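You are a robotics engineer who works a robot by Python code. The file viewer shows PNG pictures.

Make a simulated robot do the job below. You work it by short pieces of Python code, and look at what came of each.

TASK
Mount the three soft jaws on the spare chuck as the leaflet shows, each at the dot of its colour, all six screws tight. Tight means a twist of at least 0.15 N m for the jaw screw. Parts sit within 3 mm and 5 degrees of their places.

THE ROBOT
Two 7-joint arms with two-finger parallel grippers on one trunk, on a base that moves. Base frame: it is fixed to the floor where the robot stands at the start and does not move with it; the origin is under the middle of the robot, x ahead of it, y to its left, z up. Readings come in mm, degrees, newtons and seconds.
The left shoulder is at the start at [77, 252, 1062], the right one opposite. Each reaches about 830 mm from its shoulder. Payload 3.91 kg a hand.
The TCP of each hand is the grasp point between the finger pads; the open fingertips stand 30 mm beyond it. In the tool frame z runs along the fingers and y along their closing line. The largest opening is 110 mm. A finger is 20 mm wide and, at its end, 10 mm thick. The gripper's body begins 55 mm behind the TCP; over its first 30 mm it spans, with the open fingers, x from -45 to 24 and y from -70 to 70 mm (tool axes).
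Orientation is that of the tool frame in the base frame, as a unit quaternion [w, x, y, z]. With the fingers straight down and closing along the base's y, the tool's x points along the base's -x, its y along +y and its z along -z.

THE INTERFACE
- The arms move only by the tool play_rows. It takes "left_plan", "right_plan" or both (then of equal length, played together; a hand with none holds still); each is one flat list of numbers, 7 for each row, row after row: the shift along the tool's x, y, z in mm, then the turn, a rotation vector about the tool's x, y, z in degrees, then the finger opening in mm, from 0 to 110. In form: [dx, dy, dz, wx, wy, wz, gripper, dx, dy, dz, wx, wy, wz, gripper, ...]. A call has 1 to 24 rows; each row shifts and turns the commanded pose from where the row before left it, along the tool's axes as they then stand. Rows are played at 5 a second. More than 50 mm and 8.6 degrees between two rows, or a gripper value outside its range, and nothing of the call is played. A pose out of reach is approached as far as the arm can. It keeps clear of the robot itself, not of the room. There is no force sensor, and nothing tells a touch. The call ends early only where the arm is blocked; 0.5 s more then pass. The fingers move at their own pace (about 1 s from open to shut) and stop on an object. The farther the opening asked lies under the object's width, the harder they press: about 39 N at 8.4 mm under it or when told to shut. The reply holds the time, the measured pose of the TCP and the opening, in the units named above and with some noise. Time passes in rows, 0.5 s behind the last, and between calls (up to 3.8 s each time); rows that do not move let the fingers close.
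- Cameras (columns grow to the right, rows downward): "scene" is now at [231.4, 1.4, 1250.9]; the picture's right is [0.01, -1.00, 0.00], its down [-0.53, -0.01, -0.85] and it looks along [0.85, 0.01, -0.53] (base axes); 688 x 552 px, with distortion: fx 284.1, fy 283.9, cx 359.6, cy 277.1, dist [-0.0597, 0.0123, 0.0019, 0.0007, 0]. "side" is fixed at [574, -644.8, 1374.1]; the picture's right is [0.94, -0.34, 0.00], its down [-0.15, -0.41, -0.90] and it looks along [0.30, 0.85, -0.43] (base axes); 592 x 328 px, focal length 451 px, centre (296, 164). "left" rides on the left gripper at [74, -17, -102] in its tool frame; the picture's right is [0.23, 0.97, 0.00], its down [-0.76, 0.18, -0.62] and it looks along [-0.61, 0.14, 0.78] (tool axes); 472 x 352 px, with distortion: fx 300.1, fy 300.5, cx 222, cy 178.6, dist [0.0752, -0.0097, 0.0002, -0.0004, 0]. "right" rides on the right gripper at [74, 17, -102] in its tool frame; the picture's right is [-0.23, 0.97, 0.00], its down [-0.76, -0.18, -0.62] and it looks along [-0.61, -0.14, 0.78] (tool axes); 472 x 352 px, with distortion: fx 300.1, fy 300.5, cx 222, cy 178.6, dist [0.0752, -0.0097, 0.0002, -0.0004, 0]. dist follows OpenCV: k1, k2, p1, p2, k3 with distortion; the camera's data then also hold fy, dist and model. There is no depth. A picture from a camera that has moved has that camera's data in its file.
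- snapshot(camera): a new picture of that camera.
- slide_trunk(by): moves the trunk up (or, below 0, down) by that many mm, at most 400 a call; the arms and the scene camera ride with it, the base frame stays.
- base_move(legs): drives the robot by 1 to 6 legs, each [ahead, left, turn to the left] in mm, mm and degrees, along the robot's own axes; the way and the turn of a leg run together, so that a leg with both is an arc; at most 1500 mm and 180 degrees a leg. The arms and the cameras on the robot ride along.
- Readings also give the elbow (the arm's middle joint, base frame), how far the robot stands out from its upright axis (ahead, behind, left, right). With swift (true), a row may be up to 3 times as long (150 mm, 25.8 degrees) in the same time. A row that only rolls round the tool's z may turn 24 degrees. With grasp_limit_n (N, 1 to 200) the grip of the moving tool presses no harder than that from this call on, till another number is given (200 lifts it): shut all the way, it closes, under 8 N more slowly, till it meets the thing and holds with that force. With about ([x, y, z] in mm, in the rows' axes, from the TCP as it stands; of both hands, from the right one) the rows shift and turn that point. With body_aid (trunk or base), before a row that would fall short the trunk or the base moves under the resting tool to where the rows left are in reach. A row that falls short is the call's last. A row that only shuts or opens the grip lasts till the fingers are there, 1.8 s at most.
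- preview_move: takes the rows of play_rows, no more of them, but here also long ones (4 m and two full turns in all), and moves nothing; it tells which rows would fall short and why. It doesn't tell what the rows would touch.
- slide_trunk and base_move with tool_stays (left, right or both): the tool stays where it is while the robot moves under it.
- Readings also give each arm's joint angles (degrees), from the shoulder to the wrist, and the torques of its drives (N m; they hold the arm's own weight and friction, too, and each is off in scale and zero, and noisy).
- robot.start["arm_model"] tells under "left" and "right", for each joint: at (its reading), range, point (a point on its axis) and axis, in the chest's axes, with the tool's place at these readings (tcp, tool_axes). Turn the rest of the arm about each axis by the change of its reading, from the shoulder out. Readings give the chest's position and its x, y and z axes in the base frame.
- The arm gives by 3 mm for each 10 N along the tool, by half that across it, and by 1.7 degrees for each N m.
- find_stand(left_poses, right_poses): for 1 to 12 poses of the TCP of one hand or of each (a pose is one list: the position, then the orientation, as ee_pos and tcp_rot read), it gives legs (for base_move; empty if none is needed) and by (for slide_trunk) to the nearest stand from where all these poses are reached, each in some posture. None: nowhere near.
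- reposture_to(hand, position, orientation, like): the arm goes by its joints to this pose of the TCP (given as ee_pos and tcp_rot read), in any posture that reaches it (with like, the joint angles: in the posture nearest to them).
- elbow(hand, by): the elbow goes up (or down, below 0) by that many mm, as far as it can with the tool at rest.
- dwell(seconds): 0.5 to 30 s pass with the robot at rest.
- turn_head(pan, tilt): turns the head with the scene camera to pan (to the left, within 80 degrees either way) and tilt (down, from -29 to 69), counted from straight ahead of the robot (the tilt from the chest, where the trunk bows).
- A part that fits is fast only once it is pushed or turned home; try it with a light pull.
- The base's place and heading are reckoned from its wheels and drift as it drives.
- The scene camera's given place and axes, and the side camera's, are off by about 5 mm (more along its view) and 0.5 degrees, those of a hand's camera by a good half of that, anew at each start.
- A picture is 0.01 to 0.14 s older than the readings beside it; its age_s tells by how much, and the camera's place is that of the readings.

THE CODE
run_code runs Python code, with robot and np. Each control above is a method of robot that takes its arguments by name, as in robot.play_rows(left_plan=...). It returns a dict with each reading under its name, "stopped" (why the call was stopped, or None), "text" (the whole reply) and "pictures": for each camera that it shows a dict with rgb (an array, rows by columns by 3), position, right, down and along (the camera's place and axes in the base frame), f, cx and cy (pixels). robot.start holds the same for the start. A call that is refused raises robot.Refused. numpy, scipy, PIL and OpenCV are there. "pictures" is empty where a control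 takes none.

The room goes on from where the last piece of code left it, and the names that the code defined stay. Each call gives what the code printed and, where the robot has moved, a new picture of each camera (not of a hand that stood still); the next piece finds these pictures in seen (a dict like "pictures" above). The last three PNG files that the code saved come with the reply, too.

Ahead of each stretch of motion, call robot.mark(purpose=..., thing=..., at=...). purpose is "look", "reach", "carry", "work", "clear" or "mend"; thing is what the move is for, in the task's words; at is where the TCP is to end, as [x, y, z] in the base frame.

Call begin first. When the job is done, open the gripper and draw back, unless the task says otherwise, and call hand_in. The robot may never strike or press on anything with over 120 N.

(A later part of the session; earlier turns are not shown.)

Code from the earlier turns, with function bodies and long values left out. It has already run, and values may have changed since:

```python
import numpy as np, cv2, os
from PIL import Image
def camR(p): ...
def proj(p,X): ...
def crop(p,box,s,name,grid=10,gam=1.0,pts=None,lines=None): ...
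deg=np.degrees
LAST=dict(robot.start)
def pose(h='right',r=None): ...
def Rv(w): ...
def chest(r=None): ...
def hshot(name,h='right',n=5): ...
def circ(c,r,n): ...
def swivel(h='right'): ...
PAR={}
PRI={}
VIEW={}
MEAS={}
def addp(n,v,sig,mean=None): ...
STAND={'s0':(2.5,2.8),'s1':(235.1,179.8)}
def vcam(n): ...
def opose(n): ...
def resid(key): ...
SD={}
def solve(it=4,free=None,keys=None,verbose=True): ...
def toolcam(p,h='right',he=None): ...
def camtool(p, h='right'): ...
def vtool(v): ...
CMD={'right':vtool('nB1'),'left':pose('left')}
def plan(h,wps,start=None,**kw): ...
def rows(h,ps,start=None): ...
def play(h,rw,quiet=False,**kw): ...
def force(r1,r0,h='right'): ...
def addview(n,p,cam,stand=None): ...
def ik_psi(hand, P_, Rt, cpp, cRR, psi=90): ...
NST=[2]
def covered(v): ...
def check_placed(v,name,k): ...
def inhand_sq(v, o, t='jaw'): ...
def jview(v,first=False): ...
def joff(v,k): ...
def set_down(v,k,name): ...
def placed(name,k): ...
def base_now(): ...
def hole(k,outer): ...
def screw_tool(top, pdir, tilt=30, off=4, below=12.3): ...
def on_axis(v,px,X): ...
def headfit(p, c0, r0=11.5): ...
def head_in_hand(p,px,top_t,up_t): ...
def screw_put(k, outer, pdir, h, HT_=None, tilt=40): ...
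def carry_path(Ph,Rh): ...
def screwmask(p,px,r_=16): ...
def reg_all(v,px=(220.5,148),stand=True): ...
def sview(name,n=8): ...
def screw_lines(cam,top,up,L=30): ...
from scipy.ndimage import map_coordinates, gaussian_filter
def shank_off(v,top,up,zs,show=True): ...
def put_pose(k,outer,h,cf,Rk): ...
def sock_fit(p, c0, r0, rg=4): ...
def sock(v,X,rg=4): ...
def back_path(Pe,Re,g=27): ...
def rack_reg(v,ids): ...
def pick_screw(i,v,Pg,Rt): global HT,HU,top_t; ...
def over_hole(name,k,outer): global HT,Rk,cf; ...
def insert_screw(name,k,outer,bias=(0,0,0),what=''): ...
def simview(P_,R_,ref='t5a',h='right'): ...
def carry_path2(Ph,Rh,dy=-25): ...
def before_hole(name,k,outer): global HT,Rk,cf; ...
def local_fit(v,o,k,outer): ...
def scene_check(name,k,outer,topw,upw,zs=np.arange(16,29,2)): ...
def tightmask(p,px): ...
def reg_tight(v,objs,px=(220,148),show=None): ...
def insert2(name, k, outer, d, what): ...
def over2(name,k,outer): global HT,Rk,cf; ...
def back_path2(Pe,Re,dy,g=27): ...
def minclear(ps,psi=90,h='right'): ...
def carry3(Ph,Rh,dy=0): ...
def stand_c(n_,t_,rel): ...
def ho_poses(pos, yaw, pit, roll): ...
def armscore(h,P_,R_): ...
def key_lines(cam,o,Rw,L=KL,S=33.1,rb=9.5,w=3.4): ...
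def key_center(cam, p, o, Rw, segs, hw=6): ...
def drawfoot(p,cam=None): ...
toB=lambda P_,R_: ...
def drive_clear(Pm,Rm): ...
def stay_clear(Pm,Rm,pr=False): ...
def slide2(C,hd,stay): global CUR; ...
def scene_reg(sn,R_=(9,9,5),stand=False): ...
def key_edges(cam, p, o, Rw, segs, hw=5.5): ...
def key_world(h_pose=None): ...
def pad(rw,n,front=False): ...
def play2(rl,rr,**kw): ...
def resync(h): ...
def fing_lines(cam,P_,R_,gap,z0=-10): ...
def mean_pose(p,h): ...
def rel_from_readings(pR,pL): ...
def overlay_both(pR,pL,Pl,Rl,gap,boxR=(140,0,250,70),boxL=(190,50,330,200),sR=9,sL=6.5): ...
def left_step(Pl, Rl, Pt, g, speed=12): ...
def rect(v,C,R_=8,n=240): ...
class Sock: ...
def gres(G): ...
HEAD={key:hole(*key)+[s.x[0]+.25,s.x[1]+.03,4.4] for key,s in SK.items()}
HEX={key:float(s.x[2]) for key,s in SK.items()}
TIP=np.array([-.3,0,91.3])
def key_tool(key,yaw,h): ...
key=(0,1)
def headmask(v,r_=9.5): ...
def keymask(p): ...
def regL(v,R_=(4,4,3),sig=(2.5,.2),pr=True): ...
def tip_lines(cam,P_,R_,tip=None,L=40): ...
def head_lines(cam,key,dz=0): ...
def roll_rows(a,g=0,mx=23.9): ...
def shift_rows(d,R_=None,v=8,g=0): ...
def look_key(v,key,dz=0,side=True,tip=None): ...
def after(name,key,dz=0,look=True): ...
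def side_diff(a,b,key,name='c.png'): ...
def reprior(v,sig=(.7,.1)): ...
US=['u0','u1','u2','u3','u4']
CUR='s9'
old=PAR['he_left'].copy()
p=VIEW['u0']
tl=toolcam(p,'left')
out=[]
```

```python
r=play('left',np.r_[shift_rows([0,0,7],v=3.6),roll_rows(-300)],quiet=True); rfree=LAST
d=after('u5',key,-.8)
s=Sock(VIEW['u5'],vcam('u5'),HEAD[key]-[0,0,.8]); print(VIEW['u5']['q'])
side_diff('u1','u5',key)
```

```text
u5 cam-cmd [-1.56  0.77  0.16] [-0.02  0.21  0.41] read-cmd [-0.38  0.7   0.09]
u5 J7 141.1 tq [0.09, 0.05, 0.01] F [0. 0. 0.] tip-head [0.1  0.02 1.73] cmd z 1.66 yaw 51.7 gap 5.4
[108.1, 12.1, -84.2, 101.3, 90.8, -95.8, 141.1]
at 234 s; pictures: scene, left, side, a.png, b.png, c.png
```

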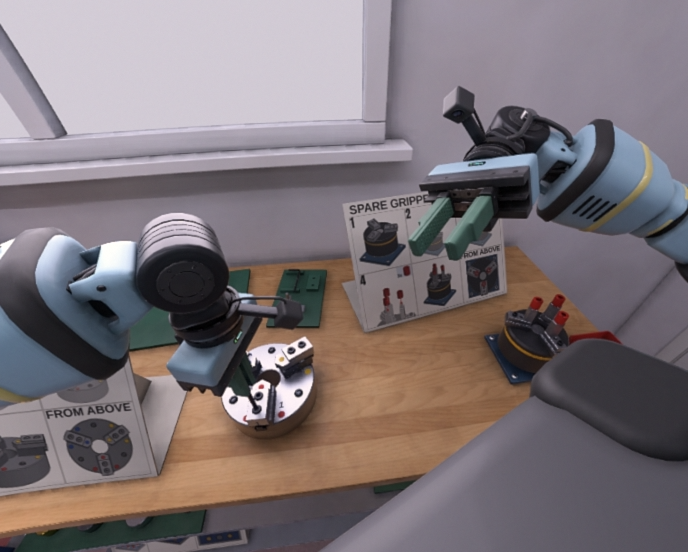

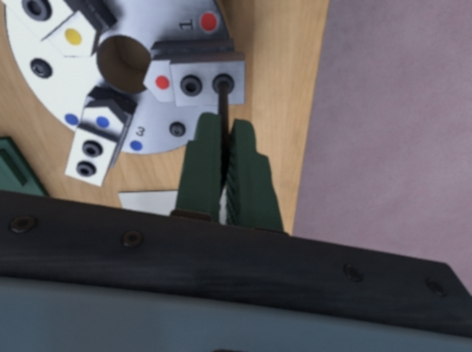

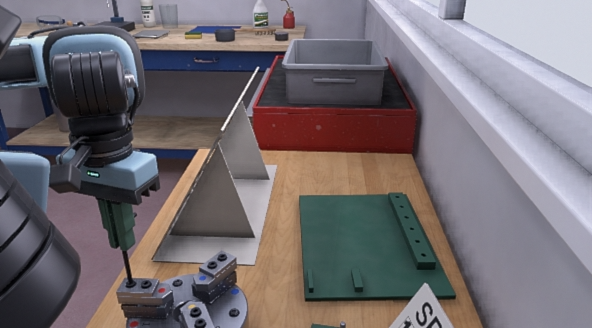

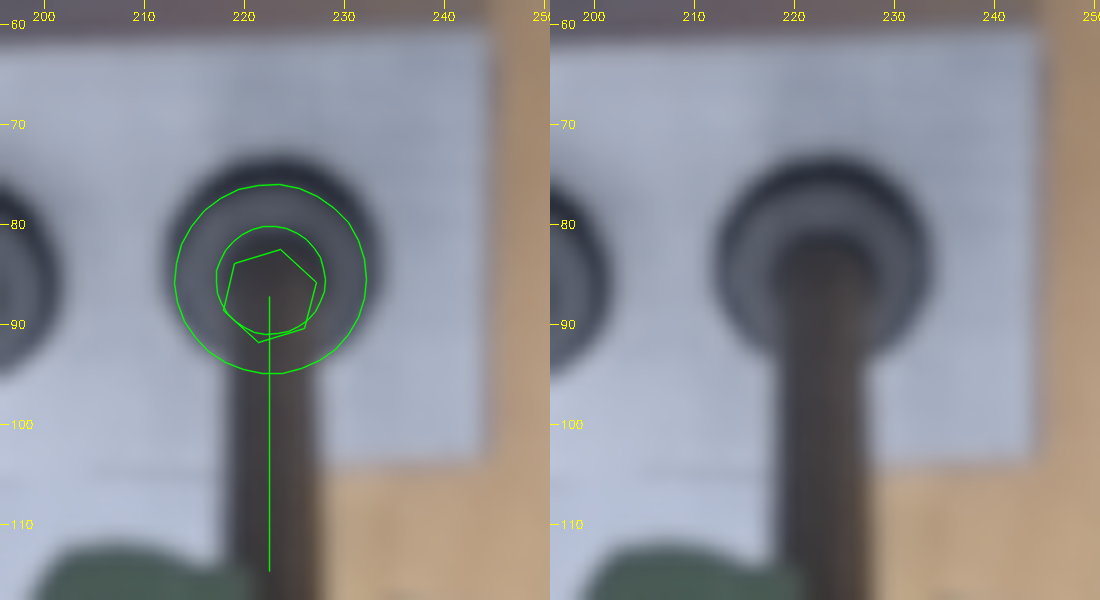

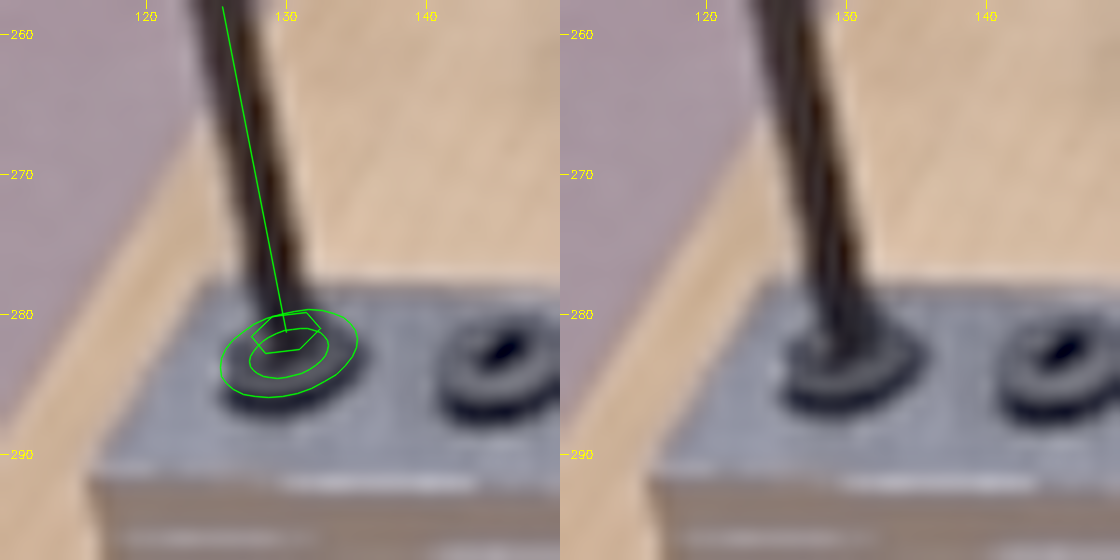

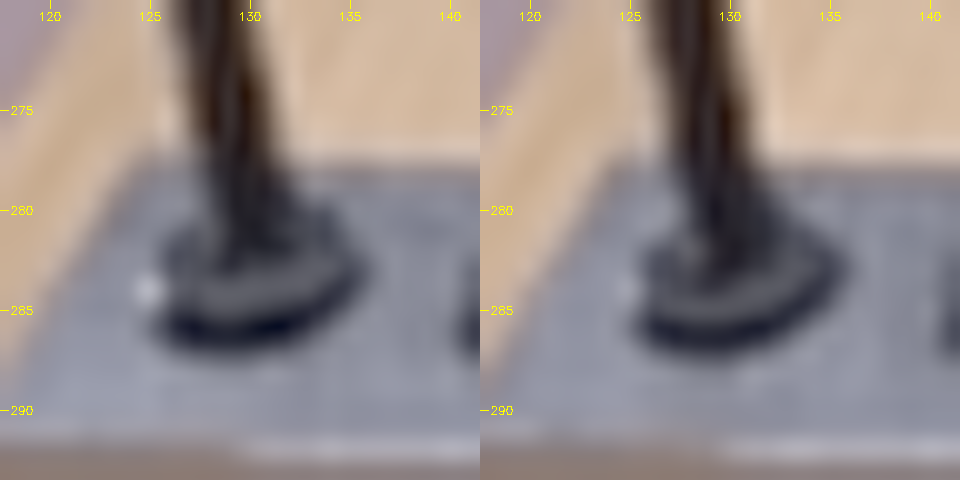

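```python
def circ_l(cam,C,r_): return proj(cam,circ(C,r_,40)[np.r_[:40,0],:3])
tl=[]
for vv,k,o in (('t6a',2,0),('t6a',2,1),('t6c',2,0),('t4p',2,0)):
    cam=vcam(vv); C=hole(k,o); q=proj(cam,C)[0].astype(int); box=(q[0]-19,q[1]-19,q[0]+19,q[1]+19)
    A=crop(VIEW[vv],box,8,'a.png',gam=.7,grid=0); B=crop(VIEW[vv],box,8,'a.png',gam=.7,grid=0,lines=[circ_l(cam,C,7.17),circ_l(cam,C-[0,0,9],7.17),circ_l(cam,C-[0,0,9],4.5)]); tl.append(np.vstack([A,B])); print(vv,(C-cam['position'])[:2]/(cam['position'][2]-C[2]))
Image.fromarray(np.hstack(tl)).save('a.png')
tl=[]
for vv,i in (('s5a',2),('s5a',3),('s4a',1),('s3b',1)):
    if vv=='s3b': continue
    cam=vcam(vv); C=opose('sc%d'%i)[1]; q=proj(cam,C)[0].astype(int); box=(max(q[0]-18,0),q[1]-18,max(q[0]-18,0)+50,q[1]+26)
    A=crop(VIEW[vv],box,8,'b.png',gam=.5,grid=0); B=crop(VIEW[vv],box,8,'b.png',gam=.5,grid=0,lines=[circ_l(cam,C,6.5),circ_l(cam,C-[0,0,8],6.5),circ_l(cam,C-[0,0,14.3],4.)]); tl.append(np.vstack([A,B]))
Image.fromarray(np.hstack(tl)).save('b.png')
```

```text
t6a [0.05 0.46]
t6a [0.15 0.53]
t6c [0.06 0.54]
t4p [0.29 0.12]
at 234 s; pictures: a.png, b.png
```

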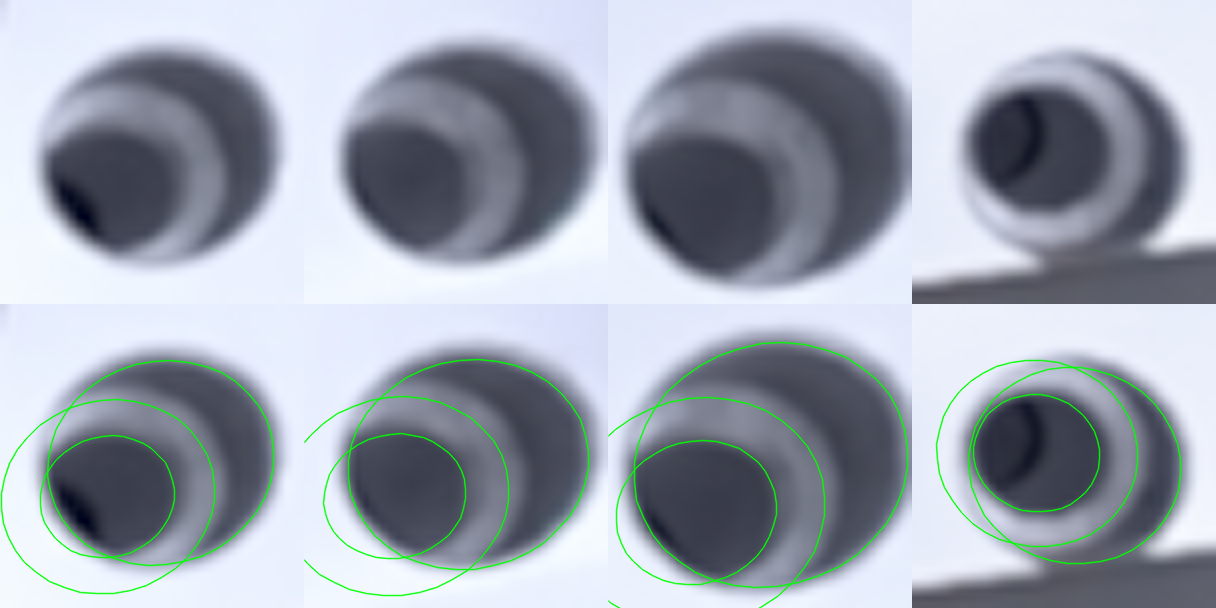

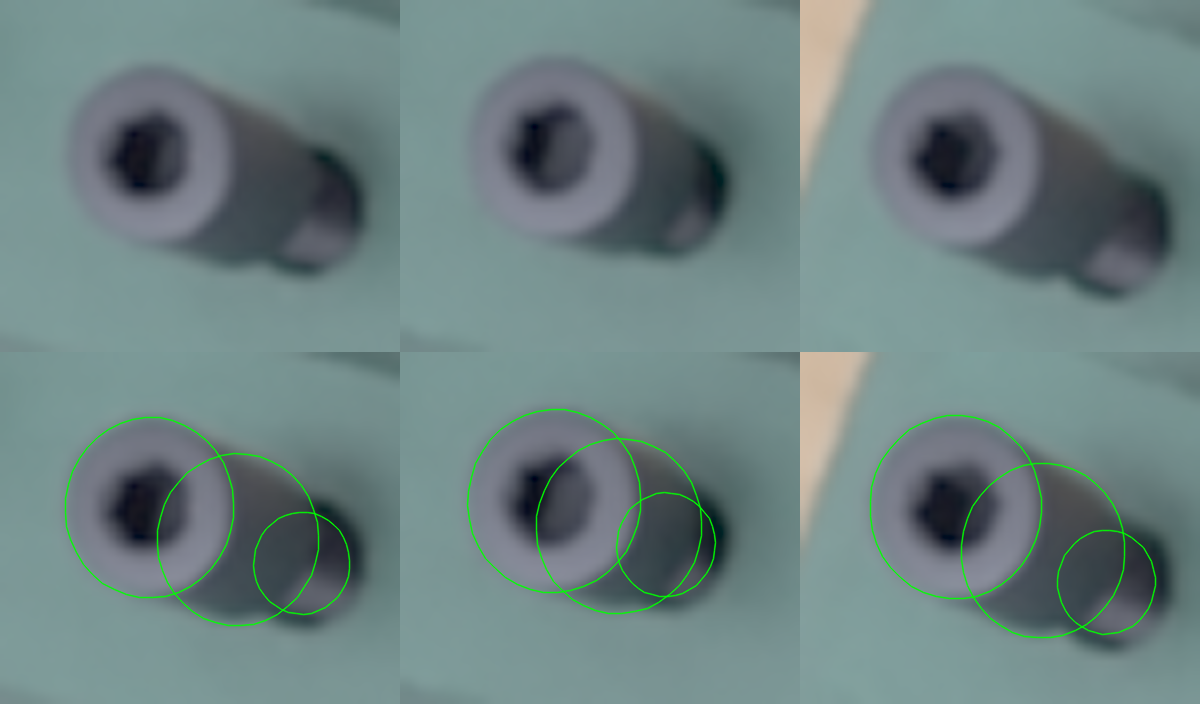

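```python
NV=[5]; LOG=[]
def meas(key,look=False,dz=0):
    NV[0]+=1; name='u%d'%NV[0]; p=hshot(name,'left',4); p['cmd']=CMD['left']; addview(name,p,'left'); addp('v_'+name,np.zeros(6),[.7]*3+[.1]*3); reprior(name)
    regL(name,R_=(2,2,2),sig=(1.5,.12),pr=False); Pv,Rv_=vtool(name); d=Pv+Rv_@TIP-HEAD[key]
    if look: look_key(name,key,dz)
    return d,name
def cz(key): return CMD['left'][0][2]-TIP[2]-HEAD[key][2]
def rep_(tag,key,d):
    F=force(LAST,rfree,'left'); q7=LAST['left_joint angles'][6]; t7=LAST['left_joint torques'][6]
    print(f"{tag} t={LAST['clock']} J7={q7} tq7={t7} F={F} tip={d} cmdz={cz(key):.2f} gap={LAST['left_finger_gap']} turned={TURN[key]:.0f}"); LOG.append((key,tag,TURN[key],d,t7,F,q7))
TURN={k_:0. for k_ in HEAD}; TURN[key]=300-10; ADV=lambda key:max(0,TURN[key]-30)*1.25/360
SOCK=3.4
def enter(key,d,pre=2.4,roll=0):
    # d: measured tip minus head (first height); go to the socket's floor plus a light push
    tgt=-ADV(key)-SOCK-pre; up=d[2]+ADV(key); c=np.array([-d[0],-d[1],0])*(1 if np.hypot(d[0],d[1])>.35 else 0)
    rw=[roll_rows(roll)] if abs(roll)>1 else []
    R_=CMD['left'][1]@Rv([0,0,roll if abs(roll)>1 else 0]); dz1=max(up-1.2,0)
    rw+=[shift_rows(c+[0,0,-dz1],R_,v=4),shift_rows([0,0,tgt-d[2]+dz1],R_,v=3.6)]
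    play('left',np.concatenate(rw),quiet=True); d2,n=meas(key); rep_('in',key,d2)
    return d2[2]<-ADV(key)-SOCK+1.3,d2
def stroke(key,a,slack=10):
    r=play('left',roll_rows(a),quiet=True); TURN[key]+=a-slack; d,n=meas(key); rep_('turn',key,d); return d
def windback(key,d,a=310):
    global rfree
    lift=(-ADV(key)+2.4)-cz(key)
    play('left',np.r_[shift_rows([0,0,lift],v=4),roll_rows(-a)],quiet=True); rfree=LAST; d,n=meas(key); rep_('back',key,d); return d
ok,d=enter(key,d,roll=-9)
if ok:
    d=stroke(key,309,9); d=windback(key,d); ok,d=enter(key,d)
    if ok: d=stroke(key,310)
d,n=meas(key,True,-ADV(key)); side_diff('u1',n,key)
```

```text
in t=235.4 J7=149.7 tq7=-0.01 F=[-0.09 -0.06 -4.48] tip=[-0.33 -0.14 -4.41] cmdz=-6.78 gap=5.4 turned=290
turn t=238.4 J7=-158.9 tq7=-0.03 F=[-0.27 -0.99 -3.06] tip=[ 0.14 -0.08 -5.24] cmdz=-6.78 gap=5.4 turned=590
back t=241.9 J7=151.0 tq7=0.01 F=[0. 0. 0.] tip=[-0.04 -0.26  0.32] cmdz=0.46 gap=5.4 turned=590
in t=242.7 J7=150.9 tq7=-0.04 F=[ 0.89 -1.4  -5.27] tip=[-0.61 -0.28 -5.16] cmdz=-7.61 gap=5.4 turned=590
turn t=245.7 J7=-159.0 tq7=-0.06 F=[-0.38 -0.32 -3.03] tip=[ 0.13 -0.13 -6.32] cmdz=-7.61 gap=5.4 turned=890
at 246 s; pictures: scene, left, side, a.png, b.png, c.png
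```

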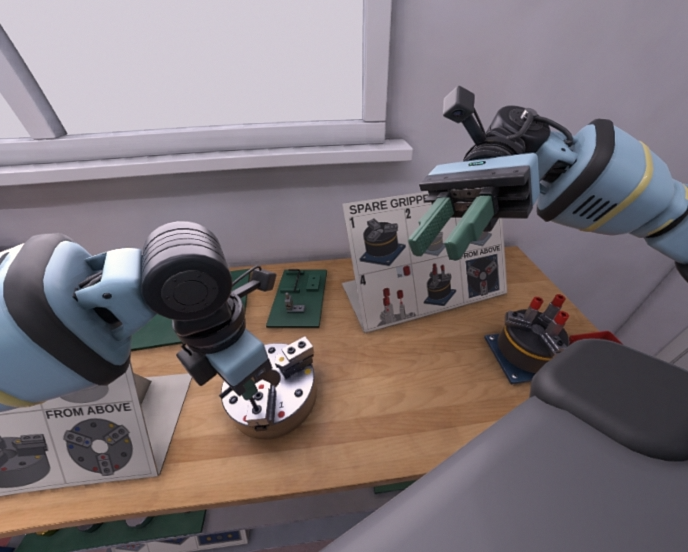

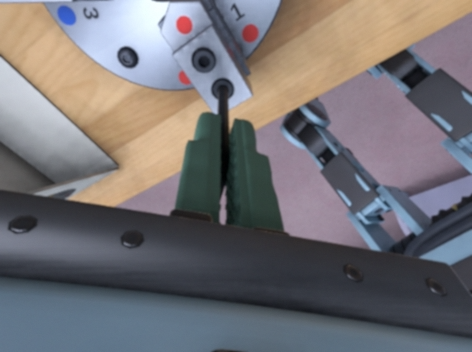

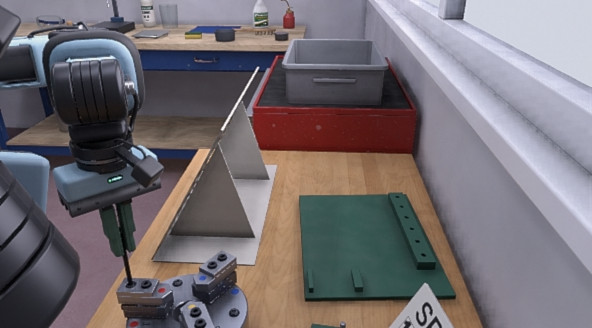

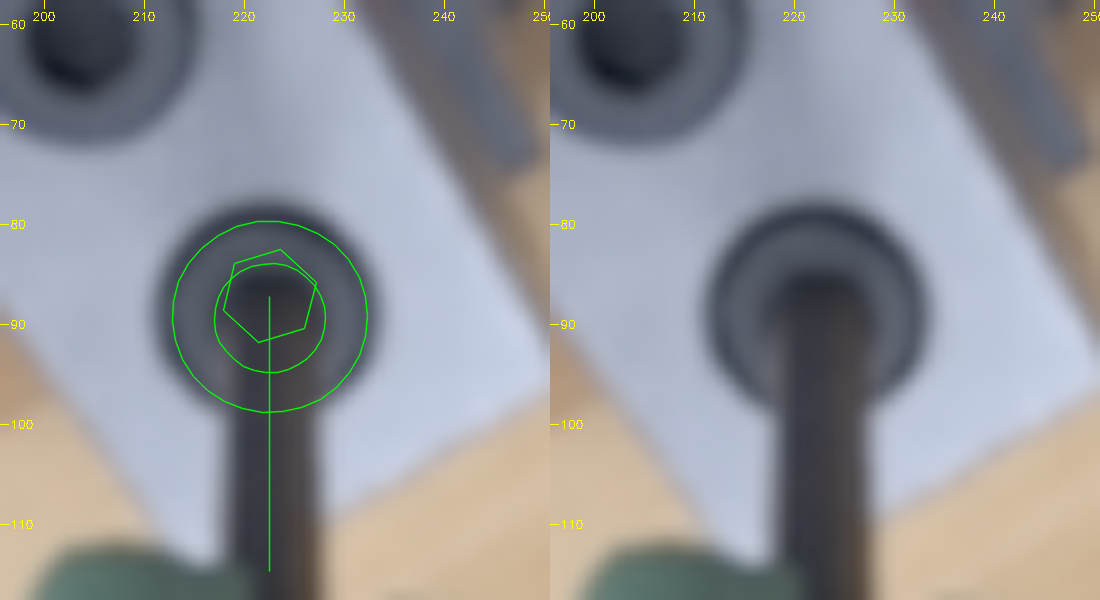

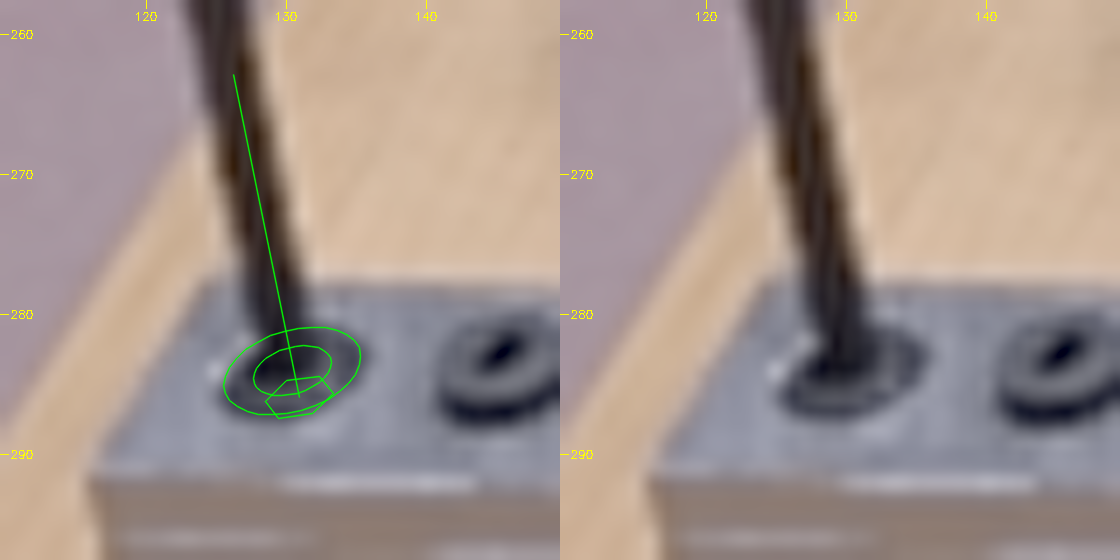

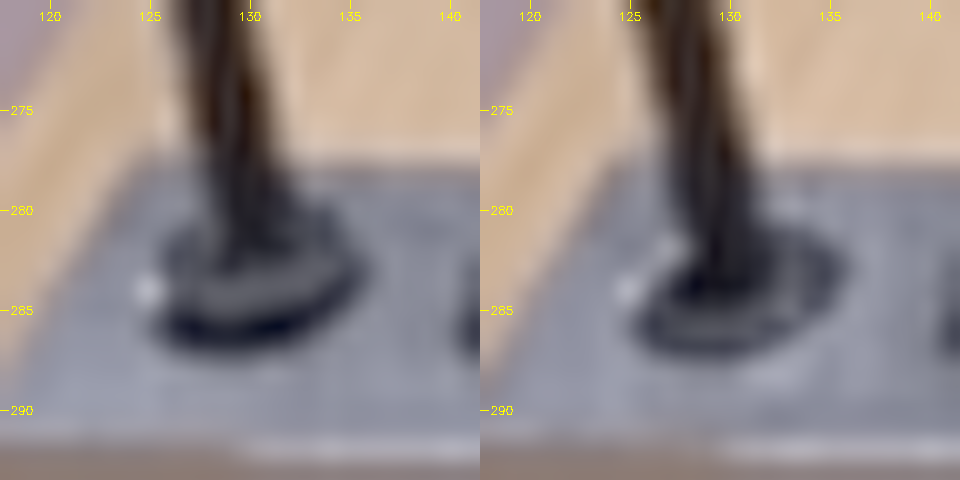

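```python
def feel(key,step=22,lim=-160,thr=-.14):
    while LAST['left_joint angles'][6]-3>lim:
        a=min(step,LAST['left_joint angles'][6]-lim)
        r=play('left',roll_rows(a),quiet=True); TURN[key]+=a; t7=r['left_joint torques'][6]
        print(f"  step turned={TURN[key]:.0f} J7={r['left_joint angles'][6]} tq7={t7} gap={r['left_finger_gap']}")
        if t7<thr or r['left_finger_gap']>5.9 or r['stopped']: return True
    return False
d=windback(key,d); ok,d=enter(key,d)
if ok:
    d=stroke(key,215)
    if LAST['left_joint torques'][6]>-.14: hit_=feel(key,23.8,lim=-159); print(hit_)
d,n=meas(key,True,-ADV(key)); rep_('now',key,d); side_diff('u1',n,key)
```

```text
back t=249.2 J7=150.8 tq7=0.02 F=[0. 0. 0.] tip=[-0.21  0.29 -0.62] cmdz=-0.59 gap=5.4 turned=890
in t=250.0 J7=150.7 tq7=-0.05 F=[  2.08  -3.31 -10.3 ] tip=[-0.29 -0.3  -6.35] cmdz=-8.76 gap=5.4 turned=890
turn t=252.3 J7=-64.0 tq7=-0.04 F=[-0.57 -1.9  -6.48] tip=[ 0.21  0.01 -7.06] cmdz=-8.76 gap=5.4 turned=1095
  step turned=1119 J7=-87.8 tq7=-0.04 gap=5.4
  step turned=1143 J7=-112.0 tq7=-0.04 gap=5.4
  step turned=1166 J7=-135.5 tq7=-0.05 gap=5.4
  step turned=1190 J7=-159.0 tq7=-0.05 gap=5.4
False
now t=254.7 J7=-159.0 tq7=-0.05 F=[-0.39 -1.37 -4.18] tip=[ 0.31 -0.01 -7.33] cmdz=-8.76 gap=5.4 turned=1190
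at 255 s; pictures: scene, side, a.png, b.png, c.png
```

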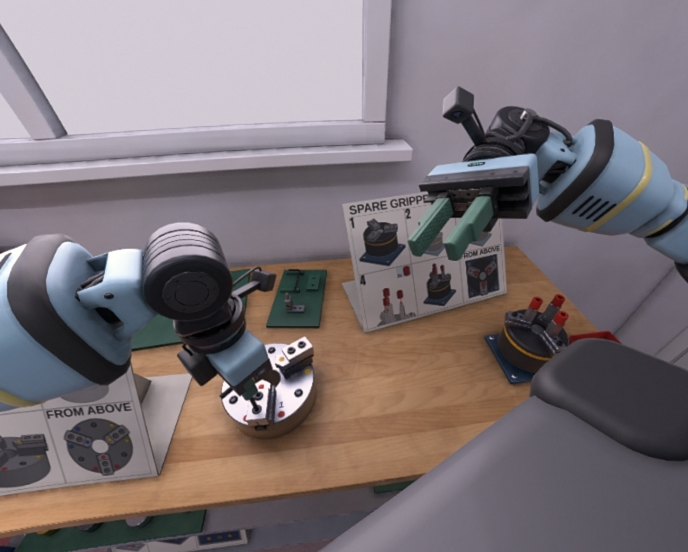

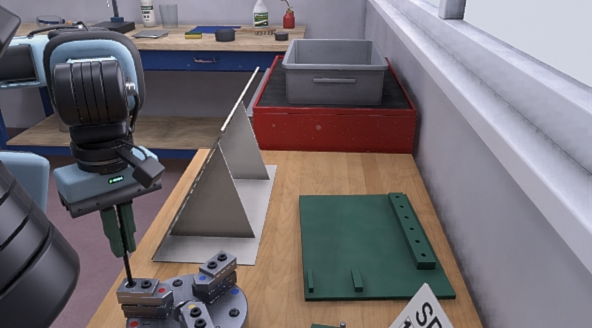

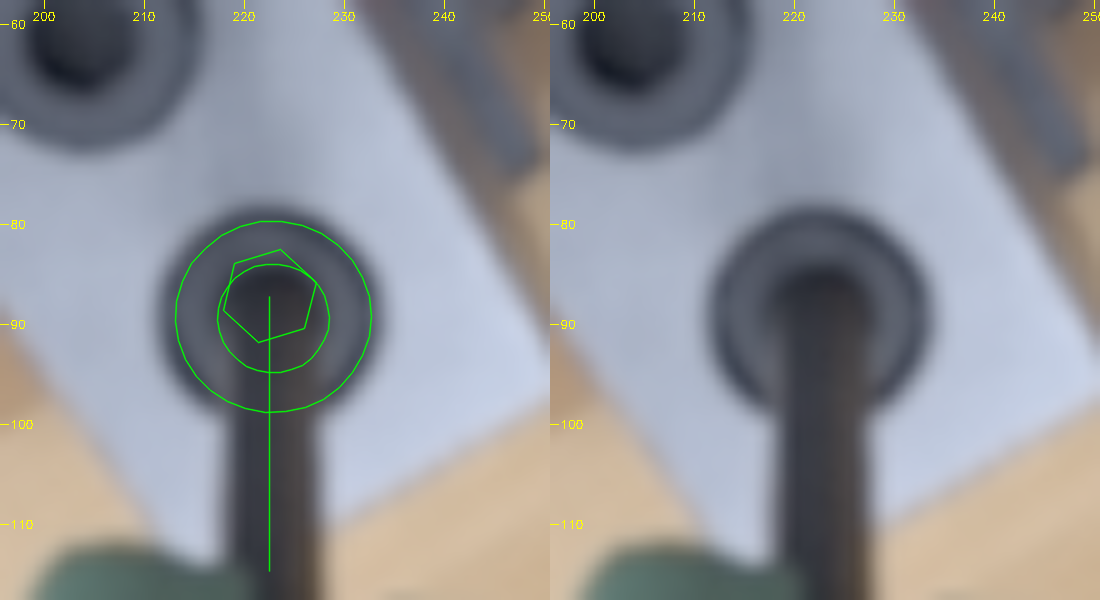

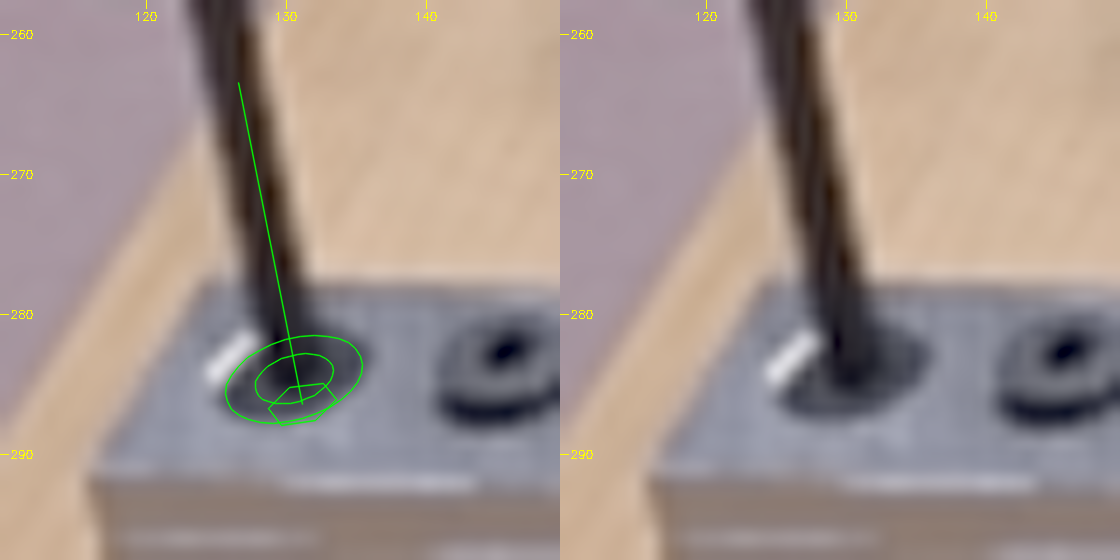

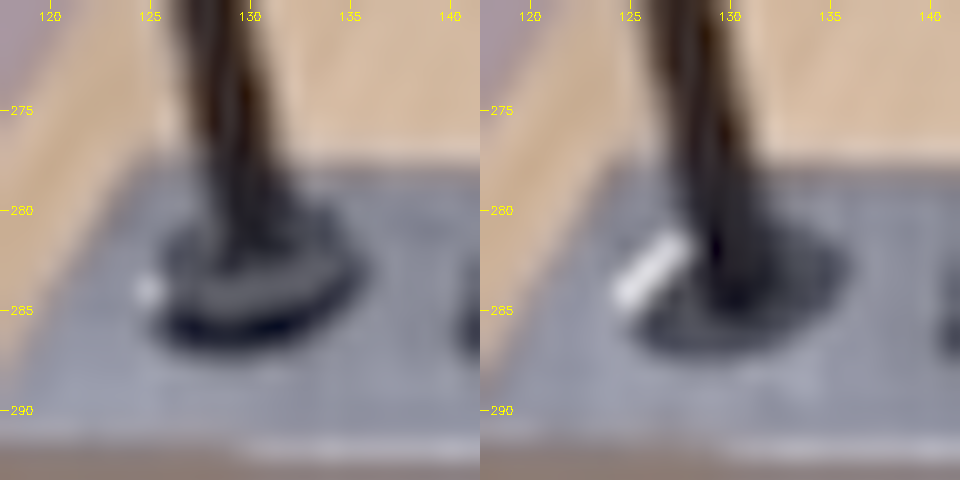

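```python
d=windback(key,d); ok,d=enter(key,d,pre=2.0)
if ok:
    TURN[key]-=10; hit_=feel(key,20,lim=-159); print(hit_)
d,n=meas(key,True,-ADV(key)); rep_('now',key,d); side_diff('u1',n,key)
```

```text
back t=258.3 J7=150.6 tq7=0.04 F=[0. 0. 0.] tip=[ 0.24 -0.12 -1.67] cmdz=-1.63 gap=5.4 turned=1190
in t=259.3 J7=150.7 tq7=-0.04 F=[ 0.83 -1.86 -5.51] tip=[ 0.01  0.04 -7.83] cmdz=-9.38 gap=5.5 turned=1190
  step turned=1200 J7=131.0 tq7=-0.04 gap=5.4
  step turned=1220 J7=111.0 tq7=-0.05 gap=5.4
  step turned=1240 J7=91.2 tq7=-0.05 gap=5.4
  step turned=1260 J7=71.0 tq7=-0.06 gap=5.4
  step turned=1280 J7=51.1 tq7=-0.03 gap=5.4
  step turned=1300 J7=30.9 tq7=-0.05 gap=5.4
  step turned=1320 J7=11.2 tq7=-0.06 gap=5.4
  step turned=1340 J7=-9.1 tq7=-0.04 gap=5.4
  step turned=1360 J7=-28.9 tq7=-0.05 gap=5.4
  step turned=1380 J7=-48.8 tq7=-0.04 gap=5.4
  step turned=1400 J7=-68.8 tq7=-0.04 gap=5.4
  step turned=1420 J7=-88.8 tq7=-0.04 gap=5.4
  step turned=1440 J7=-109.1 tq7=-0.17 gap=5.4
True
now t=267.4 J7=-109.1 tq7=-0.17 F=[-0.22 -2.88 -5.78] tip=[ 0.47  0.32 -7.61] cmdz=-9.38 gap=5.4 turned=1440
at 267 s; pictures: scene, left, side, a.png, b.png, c.png
```

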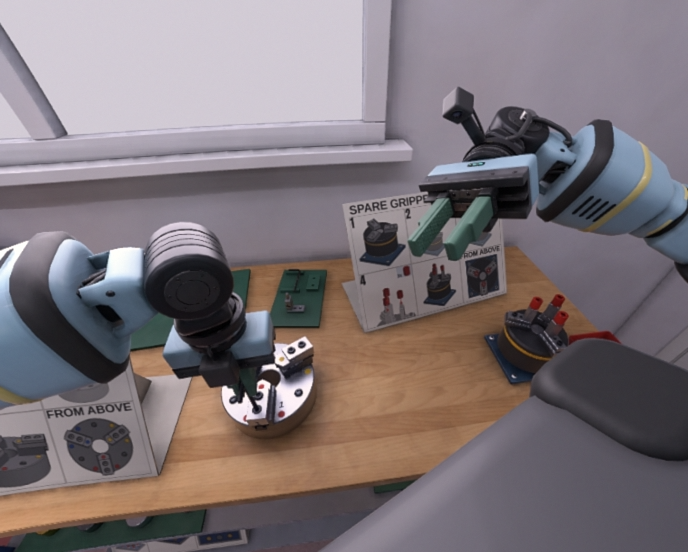

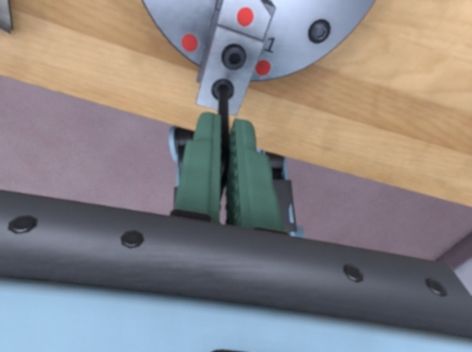

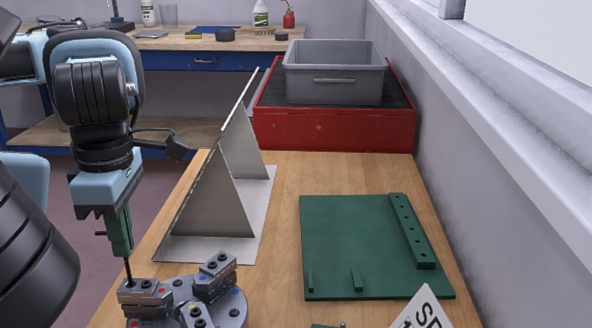

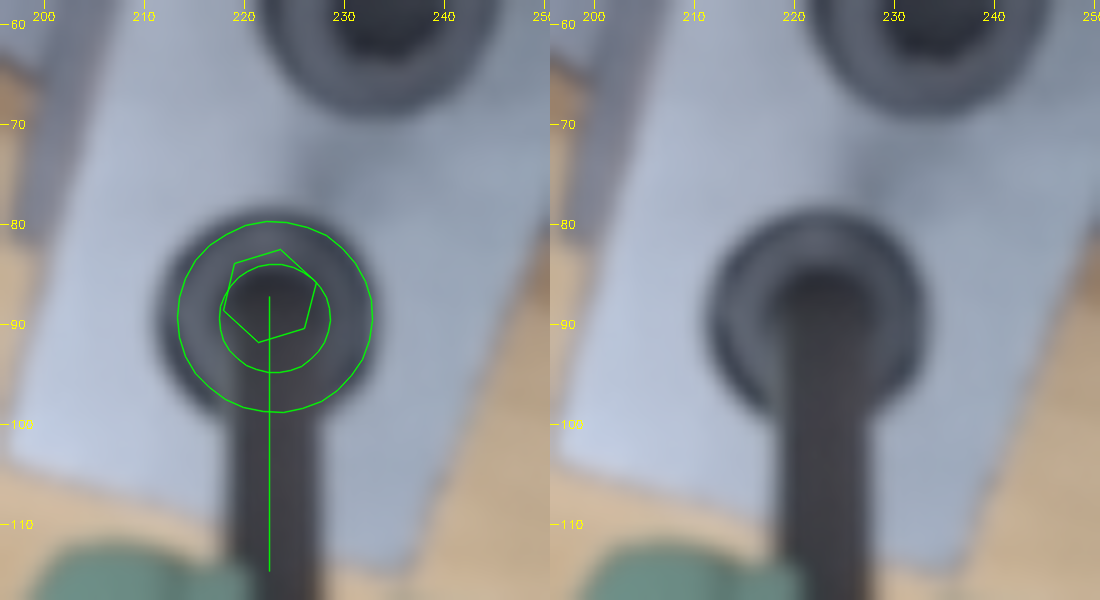

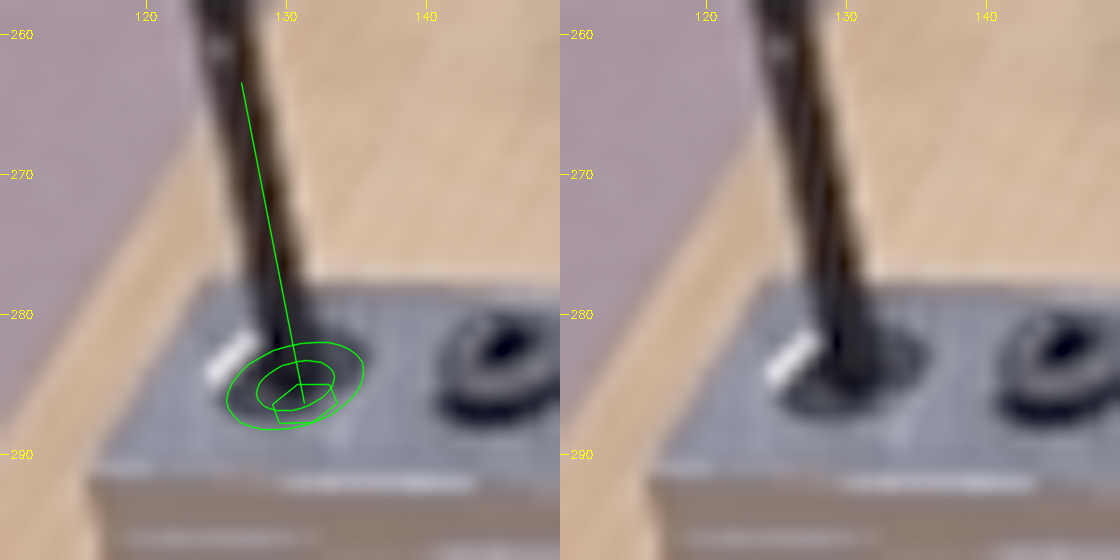

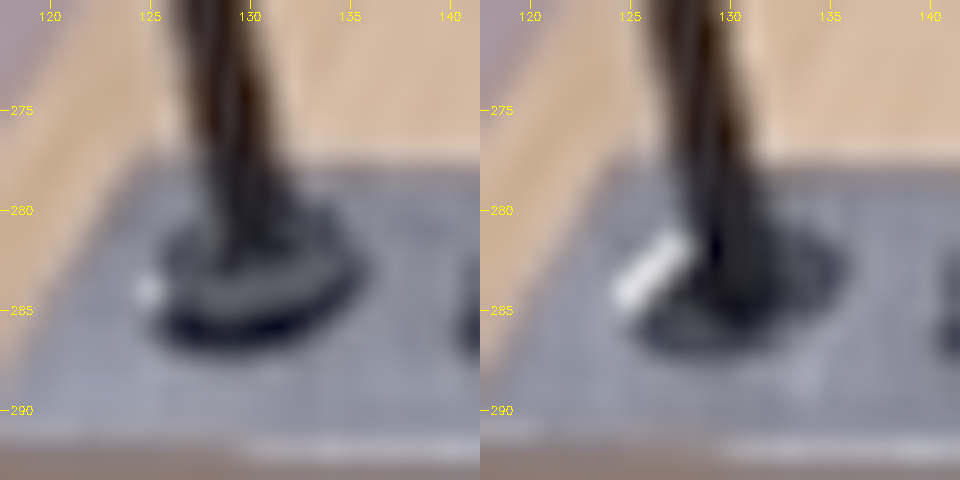

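```python
def snug(key,step=4,goal=-.34,nmax=8):
    for i in range(nmax):
        if LAST['left_joint angles'][6]-step<-169: print('wrist limit'); return False
        r=play('left',roll_rows(step),quiet=True); TURN[key]+=step; t7=r['left_joint torques'][6]
        print(f"  snug turned={TURN[key]:.0f} J7={r['left_joint angles'][6]} tq7={t7} gap={r['left_finger_gap']}")
        if t7<=goal: return True
        if r['left_finger_gap']>6.3 or r['stopped']: return False
    return False
print(snug(key,4,nmax=5))
d,n=meas(key,True,-5); rep_('now',key,d)
```

```text
snug turned=1444 J7=-113.1 tq7=-0.22 gap=5.4
  snug turned=1448 J7=-117.1 tq7=-0.26 gap=5.5
  snug turned=1452 J7=-120.8 tq7=-0.32 gap=5.5
  snug turned=1456 J7=-124.7 tq7=-0.33 gap=5.5
  snug turned=1460 J7=-128.7 tq7=-0.37 gap=5.6
True
now t=270.3 J7=-128.7 tq7=-0.37 F=[-0.71 -2.3  -5.49] tip=[ 0.68  0.92 -7.04] cmdz=-9.38 gap=5.6 turned=1460
at 270 s; pictures: scene, left, side, a.png, b.png
```

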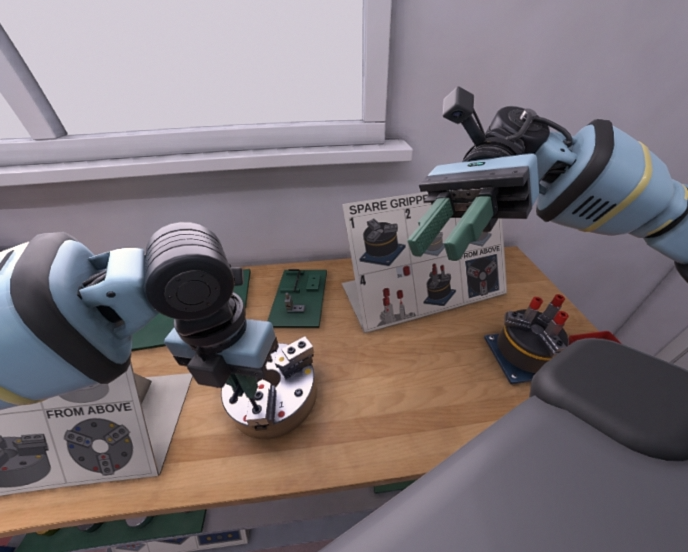

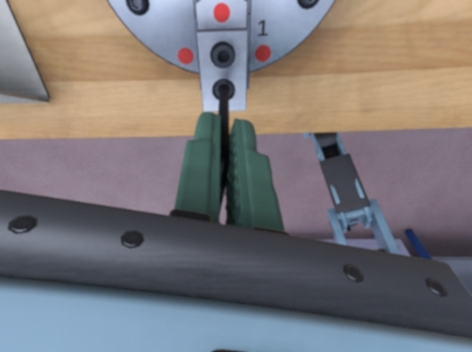

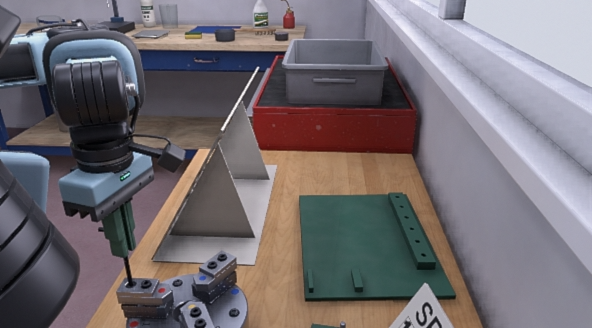

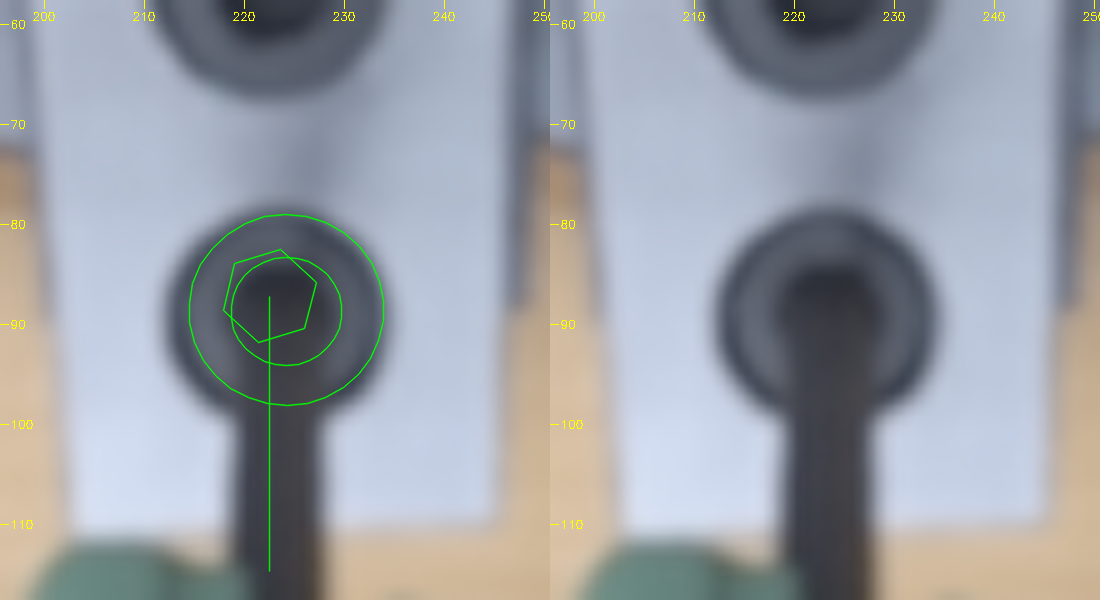

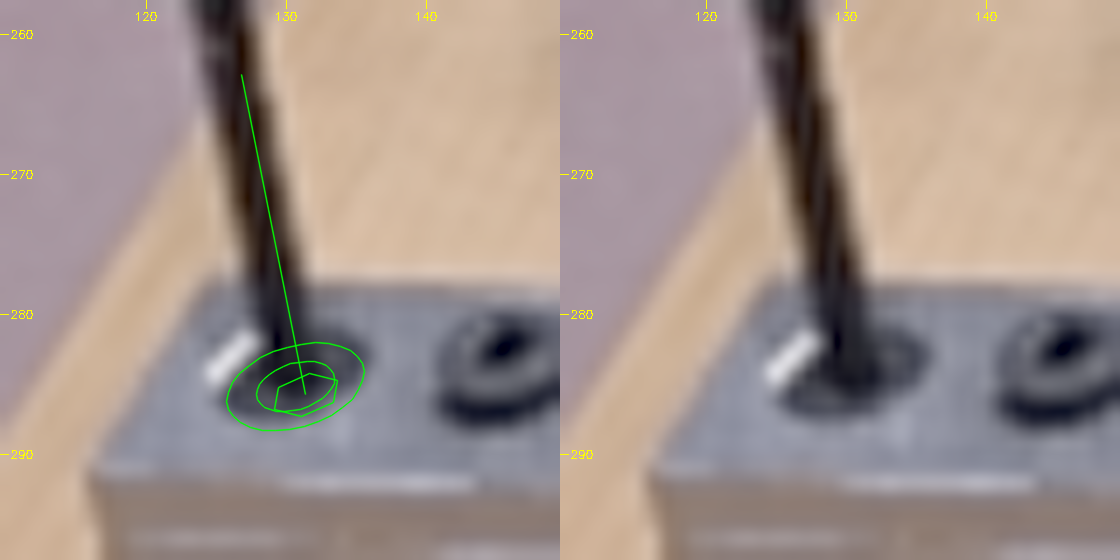

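```python
def cyaw(): R_=CMD['left'][1]; return deg(np.arctan2(-R_[1,0],-R_[0,0]))
def start_roll(nxt,dj,jmax=163):
    # roll that brings the wrist as far back as it goes with the key's flats on the socket's; dj: change of J7 by the shift
    j=LAST['left_joint angles'][6]+dj; y=cyaw()+.3; a=(HEX[nxt]-30-y)%60
    while j+a+60<=jmax: a+=60
    return -a
def j7shift(a,b):
    q=lambda k_:ik_psi('left',*key_tool(k_,0,0),*chest(),swivel('left'))['q'][6]
    return q(b)-q(a)
def next_screw(key,nxt,d,h=4.):
    global rfree
    tot=start_roll(nxt,j7shift(key,nxt)); P0,R0c=CMD['left']; dist=np.linalg.norm((HEAD[nxt]-HEAD[key])[:2])
    Pe=P0+HEAD[nxt]-HEAD[key]; Pe[2]=HEAD[nxt][2]+TIP[2]+h; top=Pe[2]+(1 if dist<30 else 7)
    R1=R0c@Rv([0,0,-12]); spin=-8.*max(2,int(dist/25)+1); R2=R1@Rv([0,0,spin])
    ps=[(P0,R1,0)]+plan('left',[(np.r_[P0[:2],top],R1,None,6),(np.r_[Pe[:2],top],R2,None,25)]+([(Pe,R2,None,8)] if dist>=30 else []),start=(P0,R1),blend=2)
    rw=np.r_[rows('left',ps),roll_rows(tot+12-spin)]; rw[0,:5]=0
    robot.mark(purpose='carry',thing='hex key to the '+NAME[nxt],at=[float(x) for x in Pe])
    print('roll',round(tot),'rows',len(rw)); play('left',rw,quiet=True); rfree=LAST; d,n=meas(nxt,True); rep_('over',nxt,d); print('yaw',cyaw(),'hex',HEX[nxt],'elbow',LAST['left_elbow']); return d
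NAME={(k,o):f"{c} jaw's {w} screw" for k,c in enumerate(['red','yellow','blue']) for o,w in enumerate(['inner','outer'])}
TIGHT={(0,1):-.37}
d=next_screw((0,1),(0,0),d); key=(0,0)
```

```text
roll -291 rows 20
over t=274.7 J7=157.9 tq7=0.03 F=[0. 0. 0.] tip=[1.03 0.2  3.82] cmdz=5.00 gap=5.5 turned=0
yaw 72.61994542667217 hex 42.91994542667201 elbow [499.0, 188.1, 1250.6]
at 275 s; pictures: scene, left, side, a.png, b.png
```

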